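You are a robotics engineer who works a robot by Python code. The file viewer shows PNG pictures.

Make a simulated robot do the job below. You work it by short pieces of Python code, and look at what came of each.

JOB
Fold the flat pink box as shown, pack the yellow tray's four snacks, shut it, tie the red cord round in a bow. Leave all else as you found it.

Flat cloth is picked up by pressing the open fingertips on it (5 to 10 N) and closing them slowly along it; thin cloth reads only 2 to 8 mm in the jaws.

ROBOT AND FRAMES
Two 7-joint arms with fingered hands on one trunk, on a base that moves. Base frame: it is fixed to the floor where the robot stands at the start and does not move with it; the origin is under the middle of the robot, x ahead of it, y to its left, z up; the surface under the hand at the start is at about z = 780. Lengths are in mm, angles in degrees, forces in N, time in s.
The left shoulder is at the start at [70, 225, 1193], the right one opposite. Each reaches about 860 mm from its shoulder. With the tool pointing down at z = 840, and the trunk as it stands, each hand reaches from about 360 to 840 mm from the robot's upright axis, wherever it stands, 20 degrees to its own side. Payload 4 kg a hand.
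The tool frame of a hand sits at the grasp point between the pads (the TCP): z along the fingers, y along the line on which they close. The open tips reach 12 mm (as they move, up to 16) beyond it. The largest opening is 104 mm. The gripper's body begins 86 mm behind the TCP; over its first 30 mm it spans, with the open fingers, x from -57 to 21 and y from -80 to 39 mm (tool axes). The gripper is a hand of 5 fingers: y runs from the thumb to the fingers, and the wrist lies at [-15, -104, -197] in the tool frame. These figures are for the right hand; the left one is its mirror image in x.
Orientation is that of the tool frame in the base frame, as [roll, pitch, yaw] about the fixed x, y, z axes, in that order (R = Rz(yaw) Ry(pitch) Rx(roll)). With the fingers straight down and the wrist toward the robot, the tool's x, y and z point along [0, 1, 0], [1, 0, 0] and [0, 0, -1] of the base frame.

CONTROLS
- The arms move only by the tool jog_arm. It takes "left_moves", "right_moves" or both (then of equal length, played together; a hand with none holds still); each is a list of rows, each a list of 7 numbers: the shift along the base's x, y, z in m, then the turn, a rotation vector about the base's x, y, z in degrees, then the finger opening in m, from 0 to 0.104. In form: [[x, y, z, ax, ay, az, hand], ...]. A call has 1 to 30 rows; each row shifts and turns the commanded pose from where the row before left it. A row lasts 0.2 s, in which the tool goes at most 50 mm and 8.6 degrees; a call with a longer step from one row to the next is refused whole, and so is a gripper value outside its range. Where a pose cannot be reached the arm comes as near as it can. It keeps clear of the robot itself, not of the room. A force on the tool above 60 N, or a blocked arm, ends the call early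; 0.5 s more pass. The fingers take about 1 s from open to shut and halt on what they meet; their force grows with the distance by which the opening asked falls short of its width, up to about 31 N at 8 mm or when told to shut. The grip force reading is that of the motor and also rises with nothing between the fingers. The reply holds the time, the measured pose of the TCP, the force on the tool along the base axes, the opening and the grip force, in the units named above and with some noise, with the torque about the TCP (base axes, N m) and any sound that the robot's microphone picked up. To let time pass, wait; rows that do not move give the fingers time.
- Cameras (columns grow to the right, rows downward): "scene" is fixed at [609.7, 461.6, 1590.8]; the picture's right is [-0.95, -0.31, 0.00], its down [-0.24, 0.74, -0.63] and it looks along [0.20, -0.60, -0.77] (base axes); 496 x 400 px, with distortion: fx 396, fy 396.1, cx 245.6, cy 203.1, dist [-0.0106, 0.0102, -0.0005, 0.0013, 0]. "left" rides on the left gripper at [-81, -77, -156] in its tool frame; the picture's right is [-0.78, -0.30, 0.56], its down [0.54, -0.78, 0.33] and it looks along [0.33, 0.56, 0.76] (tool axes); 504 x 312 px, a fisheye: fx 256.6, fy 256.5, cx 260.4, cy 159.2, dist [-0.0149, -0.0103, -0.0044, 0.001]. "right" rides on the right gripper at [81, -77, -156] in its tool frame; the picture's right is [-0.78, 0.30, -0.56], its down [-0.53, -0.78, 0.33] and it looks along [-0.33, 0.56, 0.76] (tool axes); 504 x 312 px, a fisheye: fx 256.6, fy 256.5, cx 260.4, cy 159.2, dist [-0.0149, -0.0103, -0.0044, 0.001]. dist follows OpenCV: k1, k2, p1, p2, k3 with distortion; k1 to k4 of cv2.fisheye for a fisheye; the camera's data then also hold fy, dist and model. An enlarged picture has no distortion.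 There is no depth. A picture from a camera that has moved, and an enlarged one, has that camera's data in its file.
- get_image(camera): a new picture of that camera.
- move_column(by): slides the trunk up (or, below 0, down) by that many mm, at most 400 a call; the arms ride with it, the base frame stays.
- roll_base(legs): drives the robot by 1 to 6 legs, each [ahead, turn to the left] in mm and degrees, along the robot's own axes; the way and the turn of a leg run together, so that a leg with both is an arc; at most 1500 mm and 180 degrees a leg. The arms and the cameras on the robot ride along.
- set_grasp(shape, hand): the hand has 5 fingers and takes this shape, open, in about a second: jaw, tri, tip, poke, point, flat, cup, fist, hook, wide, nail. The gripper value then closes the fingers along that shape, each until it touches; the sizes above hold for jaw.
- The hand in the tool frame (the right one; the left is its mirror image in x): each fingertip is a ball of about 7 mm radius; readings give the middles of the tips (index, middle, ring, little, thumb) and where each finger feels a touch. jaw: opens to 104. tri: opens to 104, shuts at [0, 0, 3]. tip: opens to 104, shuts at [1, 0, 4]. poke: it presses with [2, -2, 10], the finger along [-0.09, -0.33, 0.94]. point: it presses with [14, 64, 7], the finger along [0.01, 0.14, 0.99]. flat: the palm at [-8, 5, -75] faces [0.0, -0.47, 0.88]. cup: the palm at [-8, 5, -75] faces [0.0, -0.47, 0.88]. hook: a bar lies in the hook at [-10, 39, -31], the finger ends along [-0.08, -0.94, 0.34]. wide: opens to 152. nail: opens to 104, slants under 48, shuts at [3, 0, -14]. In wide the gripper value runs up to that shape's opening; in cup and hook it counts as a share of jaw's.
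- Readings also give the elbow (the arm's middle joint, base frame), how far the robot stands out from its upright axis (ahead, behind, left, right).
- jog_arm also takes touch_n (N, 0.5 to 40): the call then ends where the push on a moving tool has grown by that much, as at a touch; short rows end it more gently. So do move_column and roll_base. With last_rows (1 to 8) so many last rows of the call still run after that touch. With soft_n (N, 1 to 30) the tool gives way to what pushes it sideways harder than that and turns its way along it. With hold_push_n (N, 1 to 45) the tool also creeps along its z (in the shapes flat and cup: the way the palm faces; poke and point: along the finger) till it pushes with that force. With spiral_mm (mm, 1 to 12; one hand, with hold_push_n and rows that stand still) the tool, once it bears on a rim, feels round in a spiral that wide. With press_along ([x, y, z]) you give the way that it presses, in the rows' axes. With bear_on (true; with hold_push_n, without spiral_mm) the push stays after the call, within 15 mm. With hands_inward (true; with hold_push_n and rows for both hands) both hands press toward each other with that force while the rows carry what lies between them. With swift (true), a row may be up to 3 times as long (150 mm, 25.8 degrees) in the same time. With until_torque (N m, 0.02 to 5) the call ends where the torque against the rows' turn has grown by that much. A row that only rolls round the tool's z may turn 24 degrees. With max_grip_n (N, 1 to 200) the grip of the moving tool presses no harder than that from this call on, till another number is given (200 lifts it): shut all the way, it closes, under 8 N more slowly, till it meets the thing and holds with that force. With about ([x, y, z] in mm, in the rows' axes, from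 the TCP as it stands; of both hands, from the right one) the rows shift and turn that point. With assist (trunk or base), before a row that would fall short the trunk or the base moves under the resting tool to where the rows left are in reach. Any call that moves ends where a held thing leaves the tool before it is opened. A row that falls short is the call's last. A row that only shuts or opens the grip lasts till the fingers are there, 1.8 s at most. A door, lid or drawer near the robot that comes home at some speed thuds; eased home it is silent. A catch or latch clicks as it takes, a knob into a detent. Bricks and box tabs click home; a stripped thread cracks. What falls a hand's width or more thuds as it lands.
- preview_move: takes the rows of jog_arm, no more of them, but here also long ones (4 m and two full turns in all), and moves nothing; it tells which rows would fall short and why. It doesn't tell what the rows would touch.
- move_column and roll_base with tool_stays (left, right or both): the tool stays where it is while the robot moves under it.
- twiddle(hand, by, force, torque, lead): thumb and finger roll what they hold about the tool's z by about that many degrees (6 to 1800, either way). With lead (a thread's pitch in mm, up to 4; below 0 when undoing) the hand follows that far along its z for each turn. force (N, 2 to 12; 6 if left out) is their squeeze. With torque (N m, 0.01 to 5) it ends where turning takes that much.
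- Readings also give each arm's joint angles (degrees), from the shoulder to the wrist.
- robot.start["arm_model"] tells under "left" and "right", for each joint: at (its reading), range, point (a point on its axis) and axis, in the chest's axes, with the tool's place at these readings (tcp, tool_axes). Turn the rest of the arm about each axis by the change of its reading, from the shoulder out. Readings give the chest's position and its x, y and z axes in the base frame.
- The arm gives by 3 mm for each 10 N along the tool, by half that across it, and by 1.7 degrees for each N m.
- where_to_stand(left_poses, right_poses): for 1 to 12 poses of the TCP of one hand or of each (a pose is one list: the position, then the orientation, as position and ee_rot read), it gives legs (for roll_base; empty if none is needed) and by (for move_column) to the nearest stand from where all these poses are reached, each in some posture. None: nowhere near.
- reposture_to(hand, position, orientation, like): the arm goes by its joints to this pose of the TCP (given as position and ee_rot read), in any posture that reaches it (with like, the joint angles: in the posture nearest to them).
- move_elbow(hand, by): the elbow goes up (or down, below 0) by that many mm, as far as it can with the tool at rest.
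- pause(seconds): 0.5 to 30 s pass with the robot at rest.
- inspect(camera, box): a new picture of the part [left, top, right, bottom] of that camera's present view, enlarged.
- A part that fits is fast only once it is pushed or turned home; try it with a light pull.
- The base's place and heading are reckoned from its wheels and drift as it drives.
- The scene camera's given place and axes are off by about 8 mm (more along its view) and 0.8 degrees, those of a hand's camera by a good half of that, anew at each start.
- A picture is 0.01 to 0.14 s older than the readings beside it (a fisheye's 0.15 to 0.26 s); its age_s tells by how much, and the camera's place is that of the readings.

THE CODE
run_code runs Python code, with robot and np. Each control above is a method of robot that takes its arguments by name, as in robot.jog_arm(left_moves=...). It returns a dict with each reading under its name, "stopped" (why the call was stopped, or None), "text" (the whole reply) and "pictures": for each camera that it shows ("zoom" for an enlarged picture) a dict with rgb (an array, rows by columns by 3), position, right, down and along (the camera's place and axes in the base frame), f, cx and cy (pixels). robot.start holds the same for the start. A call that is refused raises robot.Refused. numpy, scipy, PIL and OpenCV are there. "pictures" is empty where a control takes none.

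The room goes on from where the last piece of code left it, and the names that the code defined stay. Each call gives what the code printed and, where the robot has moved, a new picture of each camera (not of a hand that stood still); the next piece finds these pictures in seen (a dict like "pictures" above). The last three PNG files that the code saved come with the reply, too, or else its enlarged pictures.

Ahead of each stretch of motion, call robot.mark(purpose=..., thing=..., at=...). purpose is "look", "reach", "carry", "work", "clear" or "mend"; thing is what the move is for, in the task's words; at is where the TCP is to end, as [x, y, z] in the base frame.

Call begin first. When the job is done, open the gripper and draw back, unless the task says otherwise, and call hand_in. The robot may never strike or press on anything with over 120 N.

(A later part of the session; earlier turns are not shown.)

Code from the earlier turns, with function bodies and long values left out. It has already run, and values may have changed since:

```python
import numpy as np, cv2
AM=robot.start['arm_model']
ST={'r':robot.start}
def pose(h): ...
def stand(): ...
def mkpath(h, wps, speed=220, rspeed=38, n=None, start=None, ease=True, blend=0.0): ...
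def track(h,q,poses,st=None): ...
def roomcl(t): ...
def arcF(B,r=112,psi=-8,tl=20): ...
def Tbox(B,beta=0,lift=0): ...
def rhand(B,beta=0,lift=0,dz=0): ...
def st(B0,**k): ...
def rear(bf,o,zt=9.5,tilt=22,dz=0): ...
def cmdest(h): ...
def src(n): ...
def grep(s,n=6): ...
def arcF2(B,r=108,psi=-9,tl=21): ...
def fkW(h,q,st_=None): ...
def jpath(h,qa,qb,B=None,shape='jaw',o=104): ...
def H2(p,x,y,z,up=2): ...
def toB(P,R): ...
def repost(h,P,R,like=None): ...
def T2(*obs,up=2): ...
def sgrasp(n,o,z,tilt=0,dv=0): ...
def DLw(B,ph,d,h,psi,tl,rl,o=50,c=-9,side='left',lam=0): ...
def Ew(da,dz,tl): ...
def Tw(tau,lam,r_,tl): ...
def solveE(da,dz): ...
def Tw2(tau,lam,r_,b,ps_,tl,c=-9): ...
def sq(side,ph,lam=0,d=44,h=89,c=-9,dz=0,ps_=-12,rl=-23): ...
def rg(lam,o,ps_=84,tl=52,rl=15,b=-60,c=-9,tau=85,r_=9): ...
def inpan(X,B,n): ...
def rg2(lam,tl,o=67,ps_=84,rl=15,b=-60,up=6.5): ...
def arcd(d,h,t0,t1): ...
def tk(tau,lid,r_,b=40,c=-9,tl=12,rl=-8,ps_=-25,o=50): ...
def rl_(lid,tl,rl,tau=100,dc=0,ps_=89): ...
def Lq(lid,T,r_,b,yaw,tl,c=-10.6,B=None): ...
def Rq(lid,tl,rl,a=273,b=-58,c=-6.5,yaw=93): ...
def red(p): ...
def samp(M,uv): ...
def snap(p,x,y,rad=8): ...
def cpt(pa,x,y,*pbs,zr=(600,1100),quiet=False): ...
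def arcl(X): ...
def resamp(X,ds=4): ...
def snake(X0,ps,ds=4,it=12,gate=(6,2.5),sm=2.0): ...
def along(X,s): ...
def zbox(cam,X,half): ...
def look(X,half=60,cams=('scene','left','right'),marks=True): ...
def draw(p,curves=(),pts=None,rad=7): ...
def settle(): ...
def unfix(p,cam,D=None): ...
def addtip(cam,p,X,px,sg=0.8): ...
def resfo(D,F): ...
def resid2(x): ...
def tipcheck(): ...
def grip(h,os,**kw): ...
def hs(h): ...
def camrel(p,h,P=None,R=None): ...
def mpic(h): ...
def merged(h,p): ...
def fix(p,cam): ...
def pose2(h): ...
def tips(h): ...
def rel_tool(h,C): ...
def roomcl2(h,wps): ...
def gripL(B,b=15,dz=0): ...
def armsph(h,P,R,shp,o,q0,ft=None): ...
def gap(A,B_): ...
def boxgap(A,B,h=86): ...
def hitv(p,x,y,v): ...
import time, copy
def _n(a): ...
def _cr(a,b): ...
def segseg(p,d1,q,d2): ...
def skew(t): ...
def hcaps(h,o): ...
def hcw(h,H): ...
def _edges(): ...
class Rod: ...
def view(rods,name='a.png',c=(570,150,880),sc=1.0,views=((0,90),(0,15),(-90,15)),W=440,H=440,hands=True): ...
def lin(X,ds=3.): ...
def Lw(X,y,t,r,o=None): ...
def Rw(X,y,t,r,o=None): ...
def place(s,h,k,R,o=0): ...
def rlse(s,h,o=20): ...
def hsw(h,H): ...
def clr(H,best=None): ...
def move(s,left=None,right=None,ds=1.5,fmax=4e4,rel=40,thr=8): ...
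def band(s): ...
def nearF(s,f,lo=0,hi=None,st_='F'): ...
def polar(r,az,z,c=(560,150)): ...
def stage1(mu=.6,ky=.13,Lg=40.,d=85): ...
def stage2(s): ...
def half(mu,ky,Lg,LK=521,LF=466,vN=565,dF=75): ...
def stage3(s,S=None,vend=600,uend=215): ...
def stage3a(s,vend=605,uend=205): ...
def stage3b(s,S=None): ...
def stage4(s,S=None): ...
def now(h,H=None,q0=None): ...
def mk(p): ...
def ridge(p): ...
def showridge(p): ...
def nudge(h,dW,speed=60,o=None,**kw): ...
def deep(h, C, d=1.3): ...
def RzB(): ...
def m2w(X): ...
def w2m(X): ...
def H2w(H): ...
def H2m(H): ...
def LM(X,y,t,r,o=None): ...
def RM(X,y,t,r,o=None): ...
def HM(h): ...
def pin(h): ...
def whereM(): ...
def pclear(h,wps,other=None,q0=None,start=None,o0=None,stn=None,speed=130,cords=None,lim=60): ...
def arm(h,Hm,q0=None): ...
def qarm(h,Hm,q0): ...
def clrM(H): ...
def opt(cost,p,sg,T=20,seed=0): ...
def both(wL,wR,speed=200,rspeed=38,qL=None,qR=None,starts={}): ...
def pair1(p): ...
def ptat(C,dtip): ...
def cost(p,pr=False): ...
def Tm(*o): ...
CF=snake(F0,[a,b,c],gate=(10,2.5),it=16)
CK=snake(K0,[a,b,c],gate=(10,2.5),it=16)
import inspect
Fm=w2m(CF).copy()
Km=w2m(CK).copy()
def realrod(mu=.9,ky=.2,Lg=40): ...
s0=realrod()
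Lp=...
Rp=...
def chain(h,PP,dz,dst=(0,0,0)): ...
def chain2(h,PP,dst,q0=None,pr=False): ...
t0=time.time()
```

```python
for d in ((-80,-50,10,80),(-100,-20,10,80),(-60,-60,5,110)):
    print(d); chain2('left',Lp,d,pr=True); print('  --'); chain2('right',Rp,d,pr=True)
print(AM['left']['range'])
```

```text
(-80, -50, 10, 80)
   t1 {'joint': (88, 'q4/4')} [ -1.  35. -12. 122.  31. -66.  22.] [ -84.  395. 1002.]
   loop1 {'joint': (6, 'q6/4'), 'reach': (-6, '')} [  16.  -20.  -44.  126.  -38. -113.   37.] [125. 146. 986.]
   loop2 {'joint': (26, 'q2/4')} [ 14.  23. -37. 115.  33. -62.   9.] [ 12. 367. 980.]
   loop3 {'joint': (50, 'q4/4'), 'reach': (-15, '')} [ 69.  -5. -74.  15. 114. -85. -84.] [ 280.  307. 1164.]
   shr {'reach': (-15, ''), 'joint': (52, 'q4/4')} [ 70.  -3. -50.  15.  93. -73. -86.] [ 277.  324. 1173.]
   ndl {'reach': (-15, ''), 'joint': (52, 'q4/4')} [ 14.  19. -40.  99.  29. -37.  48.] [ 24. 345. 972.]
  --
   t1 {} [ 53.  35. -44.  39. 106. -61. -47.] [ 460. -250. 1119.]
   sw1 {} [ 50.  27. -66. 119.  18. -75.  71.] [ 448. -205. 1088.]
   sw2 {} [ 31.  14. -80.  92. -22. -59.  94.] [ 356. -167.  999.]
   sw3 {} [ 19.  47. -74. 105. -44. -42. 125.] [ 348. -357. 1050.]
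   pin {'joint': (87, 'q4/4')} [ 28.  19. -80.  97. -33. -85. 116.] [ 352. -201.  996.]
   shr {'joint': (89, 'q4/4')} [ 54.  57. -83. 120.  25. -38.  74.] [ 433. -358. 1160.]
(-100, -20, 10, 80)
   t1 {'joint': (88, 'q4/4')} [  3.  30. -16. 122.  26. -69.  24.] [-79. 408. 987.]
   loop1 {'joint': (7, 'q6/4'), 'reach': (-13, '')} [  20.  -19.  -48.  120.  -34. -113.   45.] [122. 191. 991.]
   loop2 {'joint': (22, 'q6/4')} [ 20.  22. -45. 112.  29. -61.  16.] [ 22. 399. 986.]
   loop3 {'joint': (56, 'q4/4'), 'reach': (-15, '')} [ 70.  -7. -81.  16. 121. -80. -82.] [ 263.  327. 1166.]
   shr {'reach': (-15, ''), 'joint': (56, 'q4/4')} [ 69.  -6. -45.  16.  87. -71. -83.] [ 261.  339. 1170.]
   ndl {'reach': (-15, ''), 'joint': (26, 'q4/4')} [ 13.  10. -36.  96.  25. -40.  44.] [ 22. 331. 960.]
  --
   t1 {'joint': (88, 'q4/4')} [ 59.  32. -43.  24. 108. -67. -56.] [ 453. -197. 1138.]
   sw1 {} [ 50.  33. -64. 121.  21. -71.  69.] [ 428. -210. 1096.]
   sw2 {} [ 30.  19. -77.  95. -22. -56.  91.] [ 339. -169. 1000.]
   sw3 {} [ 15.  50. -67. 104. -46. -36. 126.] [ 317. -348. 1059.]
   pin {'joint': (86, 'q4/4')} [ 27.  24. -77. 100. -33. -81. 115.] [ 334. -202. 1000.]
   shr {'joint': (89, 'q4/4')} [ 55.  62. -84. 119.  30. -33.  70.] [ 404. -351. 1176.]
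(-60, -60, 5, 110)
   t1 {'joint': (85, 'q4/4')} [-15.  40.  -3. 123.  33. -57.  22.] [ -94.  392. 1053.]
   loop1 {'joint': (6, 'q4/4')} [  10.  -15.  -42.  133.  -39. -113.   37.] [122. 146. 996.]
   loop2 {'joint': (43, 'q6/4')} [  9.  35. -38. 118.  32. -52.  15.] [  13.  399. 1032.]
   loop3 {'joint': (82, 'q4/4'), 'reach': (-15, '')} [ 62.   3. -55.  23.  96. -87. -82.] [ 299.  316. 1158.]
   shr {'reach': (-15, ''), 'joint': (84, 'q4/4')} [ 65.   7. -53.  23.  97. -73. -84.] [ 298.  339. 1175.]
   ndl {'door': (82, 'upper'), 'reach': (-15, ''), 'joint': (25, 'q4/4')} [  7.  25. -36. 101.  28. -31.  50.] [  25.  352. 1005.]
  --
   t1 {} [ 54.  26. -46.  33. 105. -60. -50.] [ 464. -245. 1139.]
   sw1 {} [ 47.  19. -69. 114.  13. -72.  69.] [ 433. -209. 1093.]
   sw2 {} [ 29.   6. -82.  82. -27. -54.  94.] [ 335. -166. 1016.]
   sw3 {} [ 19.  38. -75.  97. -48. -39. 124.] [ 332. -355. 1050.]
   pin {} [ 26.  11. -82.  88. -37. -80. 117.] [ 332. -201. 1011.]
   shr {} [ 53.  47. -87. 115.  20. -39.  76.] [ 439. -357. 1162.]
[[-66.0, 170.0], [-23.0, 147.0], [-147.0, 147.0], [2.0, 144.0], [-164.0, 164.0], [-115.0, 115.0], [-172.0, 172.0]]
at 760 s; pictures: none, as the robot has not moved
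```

```python
def tight(s,azL,azR,rL=300,rR=222,hL=-5,fm=4e4,vN=570):
    s=s.cp(); c=(vN,150)
    s.move(left=[Lw(polar(rL-10,azL,900,c),hL,8,-10)],right=[Rw(polar(rR-10,azR,898,c),45,10,25)],fmax=fm,ds=1.5,rel=10)
    s.move(left=[Lw(polar(rL+40,azL,902,c),hL,8,-10)],right=[Rw(polar(rR+40,azR,900,c),45,10,25)],fmax=fm,ds=.7,rel=3)
    return s
def slacken(s,d=40):
    s=s.cp(); PL_,RL_,_=s.H['left']; PR_,RR_,_=s.H['right']; N=np.array([570,150,890])
    s.move(left=[(PL_+(N-PL_)/_n(N-PL_)*d,RL_,0)],right=[(PR_+(N-PR_)/_n(N-PR_)*d,RR_,0)],rel=150); return s
SS=[]
for azL,azR in((100,-45),(110,-45),(120,-55),(135,-40)):
    t0=time.time(); s=tight(s0,azL,azR); s2=slacken(s); print(azL,azR,band(s),'|',band(s2),{h:round(s.F[h]) for h in s.F},round(time.time()-t0)); SS.append(s2)
view(SS,views=((0,90),(0,15)),hands=False,W=500,H=300,sc=1.3)
```

```text
taut at 31 / 84 {'left': array([497., 363., 900.]), 'right': array([709.,  31., 900.])}
taut at 1 / 178 {'left': array([497., 364., 900.]), 'right': array([709.,  30., 900.])}
100 -45 F 189..208 K 264..283 slack 125 N [595. 185. 886.] | F 187..215 K 260..289 slack 129 N [592. 181. 869.] {'left': 50510, 'right': 51995} 1
taut at 24 / 72 {'left': array([479., 354., 900.]), 'right': array([708.,  33., 900.])}
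taut at 1 / 171 {'left': array([478., 355., 900.]), 'right': array([709.,  32., 900.])}
110 -45 F 187..207 K 266..285 slack 125 N [593. 187. 884.] | F 185..214 K 260..289 slack 127 N [591. 182. 869.] {'left': 54550, 'right': 52370} 1
taut at 20 / 69 {'left': array([465., 343., 900.]), 'right': array([699.,  28., 900.])}
taut at 1 / 174 {'left': array([464., 344., 900.]), 'right': array([699.,  27., 900.])}
120 -55 F 184..202 K 270..287 slack 125 N [589. 188. 883.] | F 179..208 K 266..295 slack 127 N [585. 184. 869.] {'left': 46521, 'right': 40594} 1
taut at 23 / 83 {'left': array([449., 328., 900.]), 'right': array([710.,  40., 900.])}
taut at 3 / 193 {'left': array([446., 330., 900.]), 'right': array([712.,  39., 900.])}
135 -40 F 181..202 K 269..290 slack 124 N [587. 190. 883.] | F 179..209 K 264..294 slack 126 N [585. 185. 869.] {'left': 47077, 'right': 38685} 1
at 760 s; pictures: a.png
```

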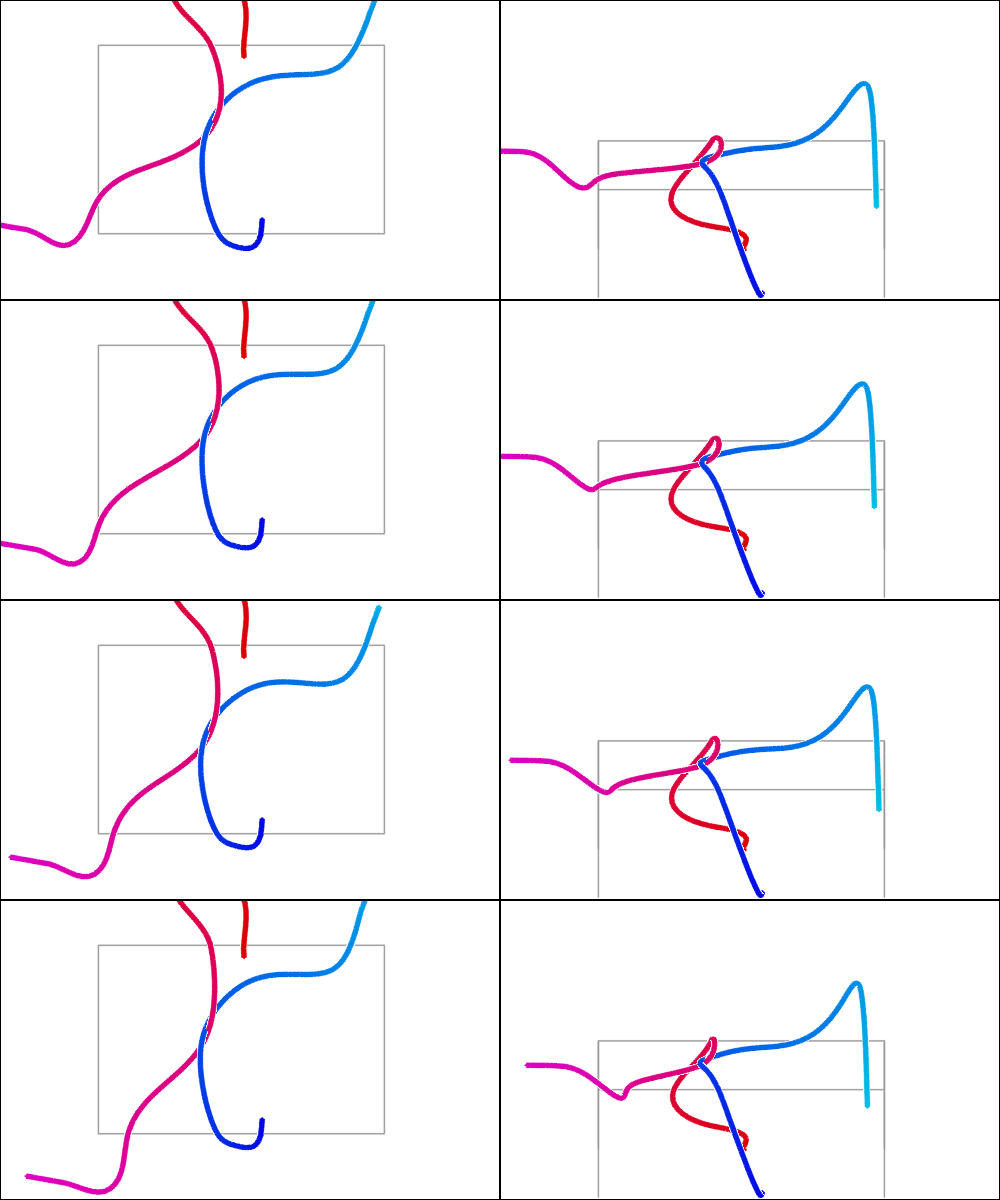

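```python
def tight2(s,azL,azR,rL=300,rR=222,hL=-5,vN=570,n=16,z=900,pr=True):
    s=s.cp(); c=(vN,150); L0=Lw(polar(rL+15,azL,z,c),hL,8,-10); R0=Rw(polar(rR+15,azR,z,c),45,10,25)
    A=[mkpath(h,[w],n=n,start=s.H[h][:2],ease=False)[1] for h,w in(('left',L0),('right',R0))]; log=[]
    for a,b in zip(*A):
        s.move(left=[(a[0],a[1],0)],right=[(b[0],b[1],0)],ds=.7,rel=0); bd=band(s); log.append((round(s.F['left']/1e3),round(s.F['right']/1e3),bd[bd.find('slack')+6:] if bd else None))
        if bd and int(bd.split('slack ')[1].split()[0])<15 and s.F['left']>4e4: break
    if pr: print(log)
    return s
for mu in(.9,.6,.4):
    s=realrod(mu=mu); s=tight2(s,115,-50); s2=slacken(s); print(mu,band(s),'|',band(s2)); SS.append(s2)
view(SS[-3:],views=((0,90),(0,15)),hands=False,W=500,H=300,sc=1.3)
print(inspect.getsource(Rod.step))
```

```text
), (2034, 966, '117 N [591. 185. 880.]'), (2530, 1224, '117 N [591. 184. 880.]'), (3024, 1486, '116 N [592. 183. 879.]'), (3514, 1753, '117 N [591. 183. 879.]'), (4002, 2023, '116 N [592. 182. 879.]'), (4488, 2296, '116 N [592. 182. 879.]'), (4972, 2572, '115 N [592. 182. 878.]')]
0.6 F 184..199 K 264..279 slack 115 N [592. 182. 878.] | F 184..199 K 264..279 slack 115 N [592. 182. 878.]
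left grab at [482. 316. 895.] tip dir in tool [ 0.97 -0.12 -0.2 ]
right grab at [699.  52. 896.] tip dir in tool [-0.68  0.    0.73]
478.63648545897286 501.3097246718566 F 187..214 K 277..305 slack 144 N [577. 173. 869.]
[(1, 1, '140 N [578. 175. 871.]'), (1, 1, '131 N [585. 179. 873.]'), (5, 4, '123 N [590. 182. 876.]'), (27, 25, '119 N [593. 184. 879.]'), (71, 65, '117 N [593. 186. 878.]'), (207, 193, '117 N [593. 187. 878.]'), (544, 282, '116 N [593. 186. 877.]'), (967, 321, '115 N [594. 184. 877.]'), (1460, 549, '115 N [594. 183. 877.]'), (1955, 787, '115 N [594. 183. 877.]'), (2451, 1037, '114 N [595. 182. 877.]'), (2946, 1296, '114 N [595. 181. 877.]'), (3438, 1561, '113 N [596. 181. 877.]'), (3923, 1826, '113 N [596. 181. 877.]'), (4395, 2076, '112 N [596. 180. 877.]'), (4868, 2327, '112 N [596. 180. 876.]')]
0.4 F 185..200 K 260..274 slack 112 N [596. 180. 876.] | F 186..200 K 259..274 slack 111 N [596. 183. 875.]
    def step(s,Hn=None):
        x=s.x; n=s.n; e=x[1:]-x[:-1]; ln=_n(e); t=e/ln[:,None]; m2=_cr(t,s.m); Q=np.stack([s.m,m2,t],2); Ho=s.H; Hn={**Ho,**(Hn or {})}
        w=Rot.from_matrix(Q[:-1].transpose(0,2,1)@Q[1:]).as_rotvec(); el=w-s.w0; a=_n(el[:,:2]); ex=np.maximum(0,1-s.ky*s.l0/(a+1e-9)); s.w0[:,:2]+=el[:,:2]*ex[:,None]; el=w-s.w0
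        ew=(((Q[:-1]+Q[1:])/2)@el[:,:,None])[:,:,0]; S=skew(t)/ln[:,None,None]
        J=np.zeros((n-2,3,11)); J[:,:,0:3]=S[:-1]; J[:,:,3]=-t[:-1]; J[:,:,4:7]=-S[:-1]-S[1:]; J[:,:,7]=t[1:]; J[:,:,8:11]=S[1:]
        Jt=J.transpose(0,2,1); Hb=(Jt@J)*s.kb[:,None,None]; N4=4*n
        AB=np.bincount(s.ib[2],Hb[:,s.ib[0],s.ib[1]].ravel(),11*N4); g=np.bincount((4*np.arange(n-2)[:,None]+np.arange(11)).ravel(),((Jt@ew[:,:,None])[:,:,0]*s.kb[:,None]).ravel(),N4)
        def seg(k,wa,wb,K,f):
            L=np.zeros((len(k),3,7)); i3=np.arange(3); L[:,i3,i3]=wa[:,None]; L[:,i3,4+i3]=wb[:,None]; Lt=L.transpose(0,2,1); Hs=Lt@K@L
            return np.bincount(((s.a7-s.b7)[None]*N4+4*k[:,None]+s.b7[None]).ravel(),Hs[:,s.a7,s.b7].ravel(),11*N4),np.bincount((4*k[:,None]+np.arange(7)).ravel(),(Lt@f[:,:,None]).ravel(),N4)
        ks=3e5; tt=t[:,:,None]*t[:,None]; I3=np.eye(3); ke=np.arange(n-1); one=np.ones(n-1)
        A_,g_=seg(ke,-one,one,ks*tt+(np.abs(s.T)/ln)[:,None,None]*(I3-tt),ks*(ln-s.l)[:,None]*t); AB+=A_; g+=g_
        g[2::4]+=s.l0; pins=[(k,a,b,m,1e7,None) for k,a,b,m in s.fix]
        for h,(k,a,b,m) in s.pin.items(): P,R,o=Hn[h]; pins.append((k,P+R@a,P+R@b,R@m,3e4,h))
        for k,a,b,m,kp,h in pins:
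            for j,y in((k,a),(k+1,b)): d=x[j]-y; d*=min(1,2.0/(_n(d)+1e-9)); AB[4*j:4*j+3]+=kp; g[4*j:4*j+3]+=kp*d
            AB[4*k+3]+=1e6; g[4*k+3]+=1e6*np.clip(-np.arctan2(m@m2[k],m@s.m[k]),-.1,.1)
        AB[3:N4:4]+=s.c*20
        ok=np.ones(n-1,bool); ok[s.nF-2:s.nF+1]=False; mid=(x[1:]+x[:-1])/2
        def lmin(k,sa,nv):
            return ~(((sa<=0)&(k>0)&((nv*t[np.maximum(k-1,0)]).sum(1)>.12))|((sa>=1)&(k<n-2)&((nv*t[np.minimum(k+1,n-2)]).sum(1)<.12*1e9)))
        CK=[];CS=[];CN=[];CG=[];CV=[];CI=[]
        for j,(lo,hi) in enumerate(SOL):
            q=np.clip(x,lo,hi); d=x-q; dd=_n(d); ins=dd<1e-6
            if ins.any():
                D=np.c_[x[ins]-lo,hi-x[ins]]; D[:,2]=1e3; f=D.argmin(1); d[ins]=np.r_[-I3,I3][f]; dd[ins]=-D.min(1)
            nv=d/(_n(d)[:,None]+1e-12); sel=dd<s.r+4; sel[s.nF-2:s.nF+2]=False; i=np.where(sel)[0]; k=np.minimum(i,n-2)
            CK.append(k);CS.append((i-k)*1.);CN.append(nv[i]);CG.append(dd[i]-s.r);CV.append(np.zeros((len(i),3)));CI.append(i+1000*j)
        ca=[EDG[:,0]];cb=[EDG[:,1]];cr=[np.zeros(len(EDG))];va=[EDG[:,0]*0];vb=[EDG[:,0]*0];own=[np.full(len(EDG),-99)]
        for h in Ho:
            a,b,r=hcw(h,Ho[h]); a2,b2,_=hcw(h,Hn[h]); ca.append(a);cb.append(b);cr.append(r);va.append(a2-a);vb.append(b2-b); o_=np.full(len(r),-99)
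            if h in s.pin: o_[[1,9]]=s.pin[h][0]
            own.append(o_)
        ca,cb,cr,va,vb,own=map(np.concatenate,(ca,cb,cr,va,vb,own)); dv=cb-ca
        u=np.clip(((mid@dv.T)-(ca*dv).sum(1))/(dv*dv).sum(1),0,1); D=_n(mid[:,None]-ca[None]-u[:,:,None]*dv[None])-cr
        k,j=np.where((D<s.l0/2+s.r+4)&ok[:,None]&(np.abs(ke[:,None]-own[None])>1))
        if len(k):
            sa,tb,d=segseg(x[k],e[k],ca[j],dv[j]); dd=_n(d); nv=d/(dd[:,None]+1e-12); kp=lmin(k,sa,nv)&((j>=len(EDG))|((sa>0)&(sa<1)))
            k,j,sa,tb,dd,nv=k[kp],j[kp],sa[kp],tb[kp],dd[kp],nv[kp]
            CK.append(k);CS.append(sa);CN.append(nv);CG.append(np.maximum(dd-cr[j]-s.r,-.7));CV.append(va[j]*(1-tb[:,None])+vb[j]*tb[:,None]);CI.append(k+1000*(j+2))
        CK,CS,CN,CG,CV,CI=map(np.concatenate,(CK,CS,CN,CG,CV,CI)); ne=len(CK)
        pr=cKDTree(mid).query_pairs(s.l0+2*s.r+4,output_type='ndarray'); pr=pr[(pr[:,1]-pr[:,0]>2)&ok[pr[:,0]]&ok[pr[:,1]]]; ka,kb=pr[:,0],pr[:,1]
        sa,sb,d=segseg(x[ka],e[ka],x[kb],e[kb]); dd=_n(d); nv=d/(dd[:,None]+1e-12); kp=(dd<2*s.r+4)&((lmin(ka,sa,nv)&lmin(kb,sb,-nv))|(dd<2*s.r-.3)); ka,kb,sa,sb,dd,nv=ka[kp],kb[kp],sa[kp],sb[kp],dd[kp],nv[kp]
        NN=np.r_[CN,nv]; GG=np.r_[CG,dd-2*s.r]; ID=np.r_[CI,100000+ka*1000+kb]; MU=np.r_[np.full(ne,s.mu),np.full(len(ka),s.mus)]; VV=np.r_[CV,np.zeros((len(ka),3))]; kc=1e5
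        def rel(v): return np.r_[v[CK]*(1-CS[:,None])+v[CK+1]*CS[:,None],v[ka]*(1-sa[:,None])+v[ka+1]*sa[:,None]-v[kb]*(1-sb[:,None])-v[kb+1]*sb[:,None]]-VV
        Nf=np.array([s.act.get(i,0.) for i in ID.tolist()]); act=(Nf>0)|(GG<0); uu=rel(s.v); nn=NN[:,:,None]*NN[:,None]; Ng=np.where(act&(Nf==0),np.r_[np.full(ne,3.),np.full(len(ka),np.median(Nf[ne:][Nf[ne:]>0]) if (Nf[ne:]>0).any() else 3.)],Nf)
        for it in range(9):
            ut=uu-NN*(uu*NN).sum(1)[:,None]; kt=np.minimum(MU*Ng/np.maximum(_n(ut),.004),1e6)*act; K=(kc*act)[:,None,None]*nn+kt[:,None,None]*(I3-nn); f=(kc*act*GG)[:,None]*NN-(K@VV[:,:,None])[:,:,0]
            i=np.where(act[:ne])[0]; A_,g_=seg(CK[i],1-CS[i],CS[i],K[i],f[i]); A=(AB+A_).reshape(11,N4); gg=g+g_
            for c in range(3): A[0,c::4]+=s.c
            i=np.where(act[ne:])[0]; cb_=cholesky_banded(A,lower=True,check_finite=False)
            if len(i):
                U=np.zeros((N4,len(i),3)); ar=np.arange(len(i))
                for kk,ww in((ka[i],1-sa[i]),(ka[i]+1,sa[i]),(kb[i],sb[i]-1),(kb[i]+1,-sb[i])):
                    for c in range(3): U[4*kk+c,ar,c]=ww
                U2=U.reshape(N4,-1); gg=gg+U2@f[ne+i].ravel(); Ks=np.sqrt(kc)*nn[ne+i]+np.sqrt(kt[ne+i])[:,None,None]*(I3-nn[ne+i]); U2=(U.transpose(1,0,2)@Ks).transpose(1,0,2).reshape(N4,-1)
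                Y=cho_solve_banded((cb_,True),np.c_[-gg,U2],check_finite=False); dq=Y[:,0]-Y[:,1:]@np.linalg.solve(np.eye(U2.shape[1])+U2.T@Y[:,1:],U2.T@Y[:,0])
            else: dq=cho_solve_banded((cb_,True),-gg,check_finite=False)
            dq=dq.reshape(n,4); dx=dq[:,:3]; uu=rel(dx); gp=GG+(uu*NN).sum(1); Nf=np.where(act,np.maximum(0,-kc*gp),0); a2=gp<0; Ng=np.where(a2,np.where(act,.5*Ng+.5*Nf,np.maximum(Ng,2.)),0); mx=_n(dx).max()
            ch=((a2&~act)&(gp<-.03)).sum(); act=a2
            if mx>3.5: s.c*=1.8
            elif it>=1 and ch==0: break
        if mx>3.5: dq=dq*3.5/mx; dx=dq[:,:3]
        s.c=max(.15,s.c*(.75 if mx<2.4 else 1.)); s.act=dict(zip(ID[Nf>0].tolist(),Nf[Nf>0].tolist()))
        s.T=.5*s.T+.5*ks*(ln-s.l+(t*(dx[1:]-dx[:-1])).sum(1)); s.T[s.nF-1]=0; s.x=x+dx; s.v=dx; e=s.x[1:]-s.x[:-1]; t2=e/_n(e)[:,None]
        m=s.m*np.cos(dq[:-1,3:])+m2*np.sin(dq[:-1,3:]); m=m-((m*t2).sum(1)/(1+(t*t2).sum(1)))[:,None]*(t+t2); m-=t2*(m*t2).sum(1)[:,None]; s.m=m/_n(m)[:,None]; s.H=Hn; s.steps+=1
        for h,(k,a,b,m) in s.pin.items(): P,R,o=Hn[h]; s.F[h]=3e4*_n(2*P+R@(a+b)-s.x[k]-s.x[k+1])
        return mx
at 760 s; pictures: a.png
```

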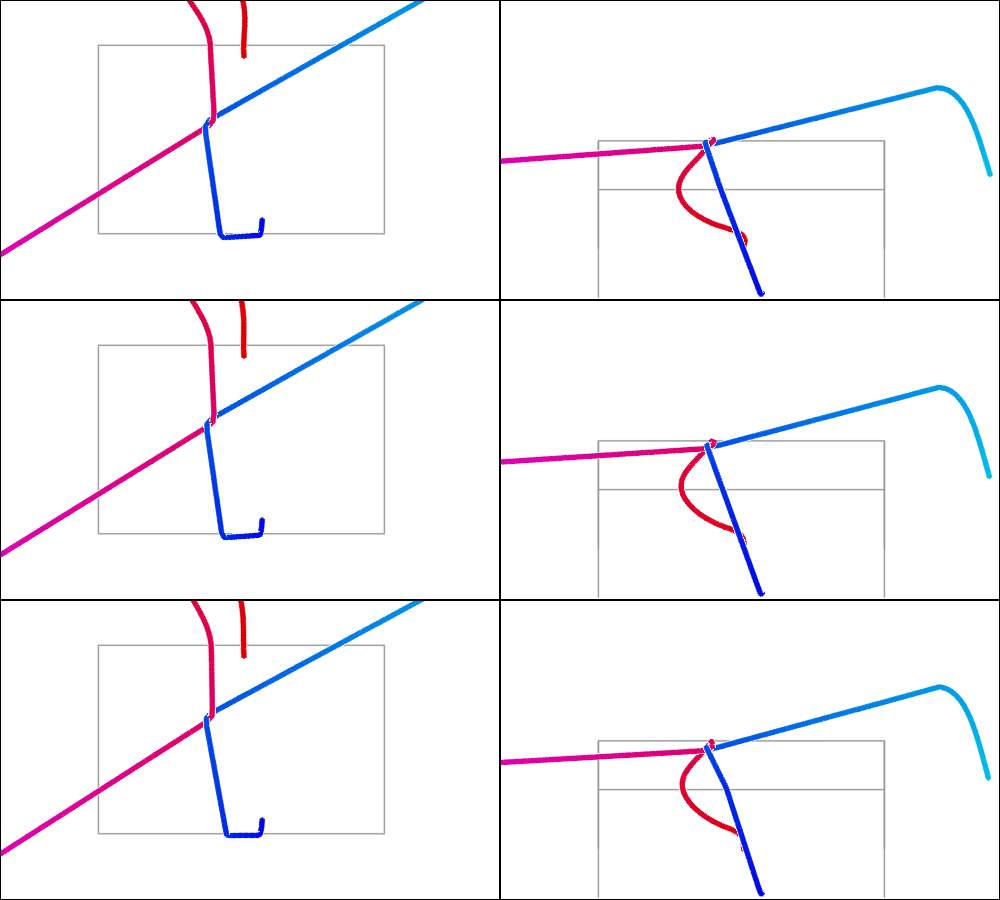

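```python
def slk(s):
    F2=lin(s.x[:s.nF][::-1],1.); K2=lin(s.x[s.nF:],1.); D=_n(F2[:,None]-K2[None]); i,j=np.where(D<3.4)
    if not len(i): return None
    m=(i+j).min(); sel=(i+j)<m+60; a=int(i[sel].mean()); b=int(j[sel].mean()); N=F2[a]
    return round(a-(11+86+N[0]-506)),round(b-(11+86+651-N[0])),N.round().astype(int).tolist()
def run(s,wl,wr,n=8,stop=6e4,pr=True):
    s=s.cp(); A=[mkpath(h,w,n=n,start=s.H[h][:2],ease=False)[1] for h,w in(('left',wl),('right',wr))]; log=[]
    for a,b in zip(*A):
        s.move(left=[(a[0],a[1],0)],right=[(b[0],b[1],0)],ds=.8,rel=0,thr=-9); log.append((round(s.F['left']/1e3),round(s.F['right']/1e3),slk(s)))
        if max(s.F.values())>stop: break
    if pr: print(*log,sep='\n')
    return s
s0=realrod(mu=.8); print(slk(s0))
R0_=s0.H['right']
for nm,wl,wr in(('A',[Lw(polar(290,135,895),0,8,-10)],[R0_]),('B',[Lw(polar(290,115,895),0,8,-10)],[R0_]),('C',[Lw(polar(290,150,885),0,8,-10)],[Rw(polar(175,-50,890),45,10,25)]),('D',[Lw(polar(290,125,885),0,8,-10)],[Rw(polar(150,-35,890),45,10,25)])):
    print(nm); s=run(s0,wl,wr)
```

```text
left grab at [482. 316. 895.] tip dir in tool [ 0.97 -0.12 -0.2 ]
right grab at [699.  52. 896.] tip dir in tool [-0.68  0.    0.73]
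478.63648545897286 501.3097246718566 F 186..216 K 276..307 slack 145 N [578. 173. 869.]
(32, 121, [578, 173, 869])
A
(1, 1, (32, 117, [577, 180, 874]))
(6, 4, (23, 118, [583, 193, 880]))
(59, 28, (18, 118, [586, 202, 878]))
(420, 49, (19, 118, [585, 206, 878]))
B
(1, 1, (32, 118, [578, 180, 874]))
(3, 3, (24, 119, [586, 190, 881]))
(29, 21, (18, 119, [591, 199, 879]))
(105, 47, (18, 119, [592, 204, 878]))
C
(1, 1, (32, 118, [577, 178, 872]))
(6, 4, (23, 118, [580, 191, 880]))
(87, 27, (18, 116, [579, 199, 877]))
D
(1, 1, (32, 118, [578, 182, 871]))
(3, 2, (27, 118, [582, 193, 877]))
(26, 14, (19, 120, [588, 206, 878]))
(174, 36, (21, 120, [587, 212, 876]))
at 760 s; pictures: none, as the robot has not moved
```

```python
def run2(s,wl,wr,n=10,stop=3e4):
    s=s.cp(); A=[mkpath(h,w,n=n,start=s.H[h][:2],ease=False)[1] for h,w in(('left',wl),('right',wr))]; log=[]
    for a,b in zip(*A):
        s.move(left=[(a[0],a[1],0)],right=[(b[0],b[1],0)],ds=1,rel=0,thr=-9); k=slk(s); log.append('%d:%d/%d'%(max(s.F.values())/1e3,k[0],k[1]) if k else 'x')
        if max(s.F.values())>stop: break
    print(' '.join(log),slk(s)); return s
for mu in(.8,.5,.3):
    s0=realrod(mu=mu); R0_=s0.H['right']; print('mu',mu)
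    for nm,wl,wr in(('115',[Lw(polar(290,115,895),0,8,-10)],[Rw(polar(222,-50,890),45,10,25)]),
                ('150',[Lw(polar(170,150,885),0,8,-10),Lw(polar(290,150,885),0,8,-10)],[Rw(polar(170,-10,890),45,10,25),Rw(polar(215,-10,890),45,10,25)]),
                ('175',[Lw(polar(165,175,885),0,8,-10),Lw(polar(290,175,885),0,8,-10)],[Rw(polar(170,0,890),45,10,25),Rw(polar(215,0,890),45,10,25)]),
                ('175R',[Lw(polar(165,175,885),0,8,-10),Lw(polar(290,175,885),0,8,-10)],[R0_,R0_]),
                ('up',[Lw(polar(140,150,950),0,8,-10),Lw(polar(200,150,1080),0,8,-10)],[Rw(polar(150,-15,940),45,10,25),Rw(polar(170,-15,980),45,10,25)])):
        print(nm,end=' '); s=run2(s0,wl,wr,n=14)
```

```text
left grab at [482. 316. 895.] tip dir in tool [ 0.97 -0.12 -0.2 ]
right grab at [699.  52. 896.] tip dir in tool [-0.68  0.    0.73]
478.63648545897286 501.3097246718566 F 186..216 K 276..307 slack 145 N [578. 173. 869.]
mu 0.8
115 0:31/118 2:26/119 9:18/119 32:14/118 (14, 118, [589, 186, 881])
150 0:32/121 0:32/120 0:32/120 0:32/120 0:32/120 0:32/120 0:34/116 32:38/115 (38, 115, [567, 202, 871])
175 0:32/120 0:32/120 0:32/120 0:32/120 0:32/120 0:32/120 0:33/118 0:35/115 92:44/112 (44, 112, [533, 172, 875])
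175R 0:32/121 0:32/121 0:31/121 0:31/121 0:31/121 0:31/121 0:30/118 0:32/114 169:36/113 (36, 113, [538, 175, 876])
up 0:32/121 0:32/120 0:32/120 0:32/120 0:32/120 0:33/118 0:36/115 1:36/117 47:35/123 (35, 123, [587, 196, 900])
left grab at [482. 316. 895.] tip dir in tool [ 0.97 -0.12 -0.2 ]
right grab at [699.  52. 896.] tip dir in tool [-0.68  0.    0.73]
478.63648545897286 501.3097246718566 F 187..215 K 277..305 slack 145 N [577. 173. 869.]
mu 0.5
115 0:31/119 1:24/118 3:16/119 20:11/117 60:10/116 (10, 116, [591, 188, 879])
150 0:32/119 0:32/119 0:32/120 0:32/120 0:32/120 0:34/119 0:37/115 33:37/115 (37, 115, [568, 202, 872])
175 0:32/119 0:32/120 0:32/120 0:35/121 0:37/121 0:39/118 0:42/116 0:45/114 166:52/111 (52, 111, [547, 176, 874])
175R 0:32/120 0:31/121 0:31/120 0:31/120 0:31/120 0:31/121 0:31/118 0:33/114 166:37/112 (37, 112, [536, 175, 876])
up 0:32/120 0:32/119 0:32/120 0:32/119 0:34/117 0:34/117 0:36/115 1:36/117 47:34/123 (34, 123, [589, 196, 900])
left grab at [482. 316. 895.] tip dir in tool [ 0.97 -0.12 -0.2 ]
right grab at [699.  52. 896.] tip dir in tool [-0.68  0.    0.73]
478.63648545897286 501.3097246718566 F 186..214 K 277..305 slack 144 N [577. 173. 869.]
mu 0.3
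115 0:29/118 0:23/117 2:15/118 15:11/115 49:9/115 (9, 115, [592, 187, 877])
150 0:32/119 0:34/118 0:35/119 0:39/117 0:41/117 0:41/117 0:43/115 32:36/115 (36, 115, [572, 202, 872])
175 0:33/118 0:37/119 0:41/118 0:46/117 0:46/118 0:49/117 0:50/116 0:52/113 143:50/113 (50, 113, [558, 177, 874])
175R 0:31/120 0:32/119 0:33/118 0:33/119 0:34/119 0:34/119 0:35/117 0:36/115 125:41/112 (41, 112, [528, 175, 876])
up 0:32/119 0:33/118 0:34/119 0:35/117 0:36/117 0:37/116 0:38/115 0:37/117 46:36/122 (36, 122, [589, 195, 899])
at 760 s; pictures: none, as the robot has not moved
```

```python
m_=(Km[:,0]>630)&(Km[:,0]<668)&(Km[:,2]>845); Km[m_,2]+=2.5; Km[m_,0]+=1.5
m_=(Fm[:,0]>490)&(Fm[:,0]<520)&(Fm[:,2]>845); Fm[m_,2]+=3; Fm[m_,0]-=2
for mu in(.9,.6):
    s0=realrod(mu=mu); R0_=s0.H['right']; print('mu',mu)
    for nm,wl,wr in(('100',[Lw(polar(300,100,895),0,8,-10)],[Rw(polar(235,-50,890),45,10,25)]),('115',[Lw(polar(300,115,895),0,8,-10)],[Rw(polar(235,-50,890),45,10,25)]),
                ('115b',[Lw(polar(270,115,895),0,8,-10),Lw(polar(310,118,895),0,8,-10)],[Rw(polar(195,-50,890),45,10,25),Rw(polar(245,-52,890),45,10,25)]),
                ('135',[Lw(polar(300,135,885),0,8,-10)],[Rw(polar(235,-45,890),45,10,25)])):
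        print(nm,end=' '); s=run2(s0,wl,wr,n=14,stop=6e4)
```

```text
left grab at [482. 316. 895.] tip dir in tool [ 0.97 -0.12 -0.2 ]
right grab at [699.  52. 896.] tip dir in tool [-0.68 -0.    0.73]
480.82742474623456 505.1037865021397 F 188..220 K 278..310 slack 151 N [578. 173. 869.]
mu 0.9
100 1:35/123 2:29/123 4:23/118 4:19/109 3:17/98 4:17/84 5:15/74 4:15/58 8:17/44 8:19/26 11:15/19 26:14/10 57:14/4 185:13/5 (13, 5, [587, 138, 880])
115 1:35/122 2:28/121 3:22/114 4:21/102 4:20/88 3:18/76 3:15/66 9:15/54 4:16/35 11:17/22 12:13/13 25:11/6 65:10/3 (10, 3, [564, 150, 877])
115b 1:35/122 2:30/119 3:27/109 2:22/98 3:20/88 3:21/72 2:20/57 6:21/42 7:15/31 18:16/16 24:10/9 77:10/2 (10, 2, [558, 154, 876])
135 1:35/122 2:30/118 4:28/108 2:23/98 2:22/85 3:20/73 2:20/57 3:19/45 3:14/37 7:15/24 10:12/14 17:9/6 42:8/1 120:7/1 (7, 1, [539, 163, 872])
left grab at [482. 316. 895.] tip dir in tool [ 0.97 -0.12 -0.2 ]
right grab at [699.  52. 896.] tip dir in tool [-0.68 -0.    0.73]
480.82742474623456 505.1037865021397 F 191..220 K 277..307 slack 151 N [580. 171. 869.]
mu 0.6
100 0:34/122 1:28/120 1:24/112 1:19/105 1:18/93 2:17/81 3:15/72 2:15/55 3:17/40 4:17/27 3:13/17 14:12/9 36:10/4 102:9/4 (9, 4, [591, 136, 878])
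115 0:34/121 1:28/119 1:25/106 1:21/97 1:20/85 1:20/69 1:18/59 2:14/50 1:15/33 5:15/21 5:10/14 13:10/3 45:8/2 137:7/1 (7, 1, [565, 153, 875])
115b 0:34/121 1:29/116 1:26/106 1:24/91 1:22/84 1:20/69 1:19/56 4:17/45 5:14/31 8:15/13 11:9/4 57:8/2 194:7/1 (7, 1, [557, 157, 875])
135 0:33/122 1:29/117 1:25/105 1:24/93 1:23/80 1:20/69 1:19/56 1:18/43 1:15/32 2:14/20 3:12/10 6:7/3 33:7/0 87:6/1 (6, 1, [534, 164, 872])
at 760 s; pictures: none, as the robot has not moved
```

```python
s0=realrod(mu=.9)
s1=run2(s0,[Lw(polar(305,112,895),0,8,-10)],[Rw(polar(240,-50,890),45,10,25)],n=20,stop=5e4); print(s1.H['left'][0],s1.H['right'][0])
def lay(s,wl,wr=None):
    s=s.cp(); s.move(left=[Lw(*w) for w in wl],right=wr or [Rw(polar(215,-45,915),35,10,25),Rw(polar(205,-40,925),35,10,25),Rw(polar(195,-40,940),35,10,20)],ds=2.5,rel=30)
    K_=s.x[s.nF+30:]; ov=K_[K_[:,0]<503]
    print(slk(s),'loop u',ov[:,1].min().round(),ov[:,1].max().round(),'v',ov[:,0].min().round(),'z',ov[:,2].min().round()) if len(ov) else print('none'); return s
V=[[((400,290,1010),15,10,-10),((410,165,1070),25,10,-10),((405,160,920),25,10,-10),((430,220,895),-30,10,-10),((520,228,895),-80,10,-10),((605,205,882),-100,10,-25)],
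   [((450,320,1030),0,0,-10),((460,175,1100),0,0,-10),((440,165,930),0,0,-10),((450,220,895),-30,5,-10),((520,228,895),-55,10,-10),((605,210,882),-65,10,-25)],
   [((450,320,1030),0,0,-10),((460,175,1100),0,0,-10),((440,165,930),0,0,-10),((450,220,895),-30,5,-10),((520,228,895),-40,10,-10),((600,215,882),-40,10,-25)],
   [((460,320,1030),-20,0,-10),((470,175,1100),-30,0,-10),((450,165,930),-30,0,-10),((455,220,895),-50,5,-10),((520,228,895),-70,10,-10),((600,215,882),-80,10,-25)]]
S3=[lay(s1,v) for v in V]
view(S3,W=400,H=300,sc=1.1,c=(560,170,860))
```

```text
left grab at [482. 316. 895.] tip dir in tool [ 0.97 -0.12 -0.2 ]
right grab at [699.  52. 896.] tip dir in tool [-0.68 -0.    0.73]
480.82742474623456 505.1037865021397 F 188..220 K 278..310 slack 151 N [578. 173. 869.]
0:35/124 1:32/121 2:28/118 2:26/110 2:21/105 5:21/97 6:17/93 3:15/82 5:15/73 3:15/61 4:15/51 3:16/38 11:17/29 19:15/24 15:12/16 26:12/8 44:12/4 110:11/3 (11, 3, [569, 147, 877])
[449.61786432 422.18515259 898.42486558] [714.22399181 -26.56600863 893.66810042]
(12, 10, [530, 160, 873]) loop u 173.0 226.0 v 471.0 z 841.0
(13, 8, [538, 156, 871]) loop u 176.0 221.0 v 495.0 z 866.0
(13, 9, [541, 154, 870]) loop u 177.0 217.0 v 498.0 z 866.0
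(13, 9, [540, 155, 870]) loop u 177.0 222.0 v 495.0 z 866.0
at 760 s; pictures: a.png
```

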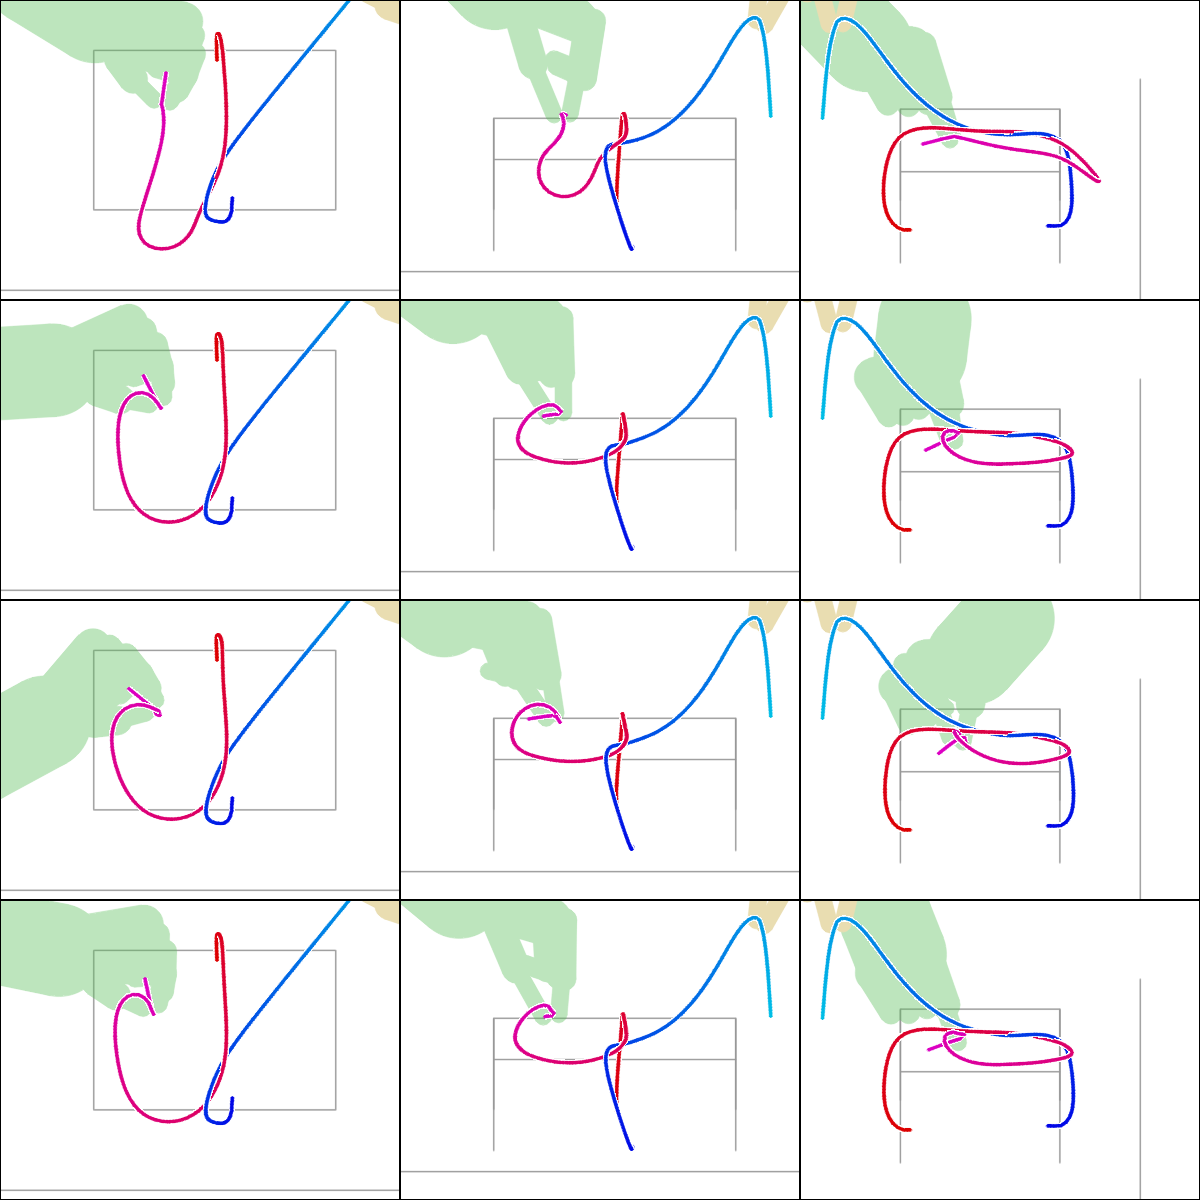

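```python
def laysteps(s,wl):
    s=s.cp(); S=[]; wr=[Rw(polar(215,-45,915),35,10,25),Rw(polar(205,-40,925),35,10,25)]
    for i,w in enumerate(wl):
        s.move(left=[Lw(*w)],right=[wr[min(i,1)]],ds=2.5,rel=0); S.append(s.cp())
    return S
Sa=laysteps(s1,V[0]); Sb=laysteps(s1,V[3])
view(Sa[1:5],'a.png',W=380,H=330,sc=.95,c=(520,190,930)); view(Sb[1:5],'b.png',W=380,H=330,sc=.95,c=(520,190,930))
```

```text
at 760 s; pictures: a.png, b.png
```

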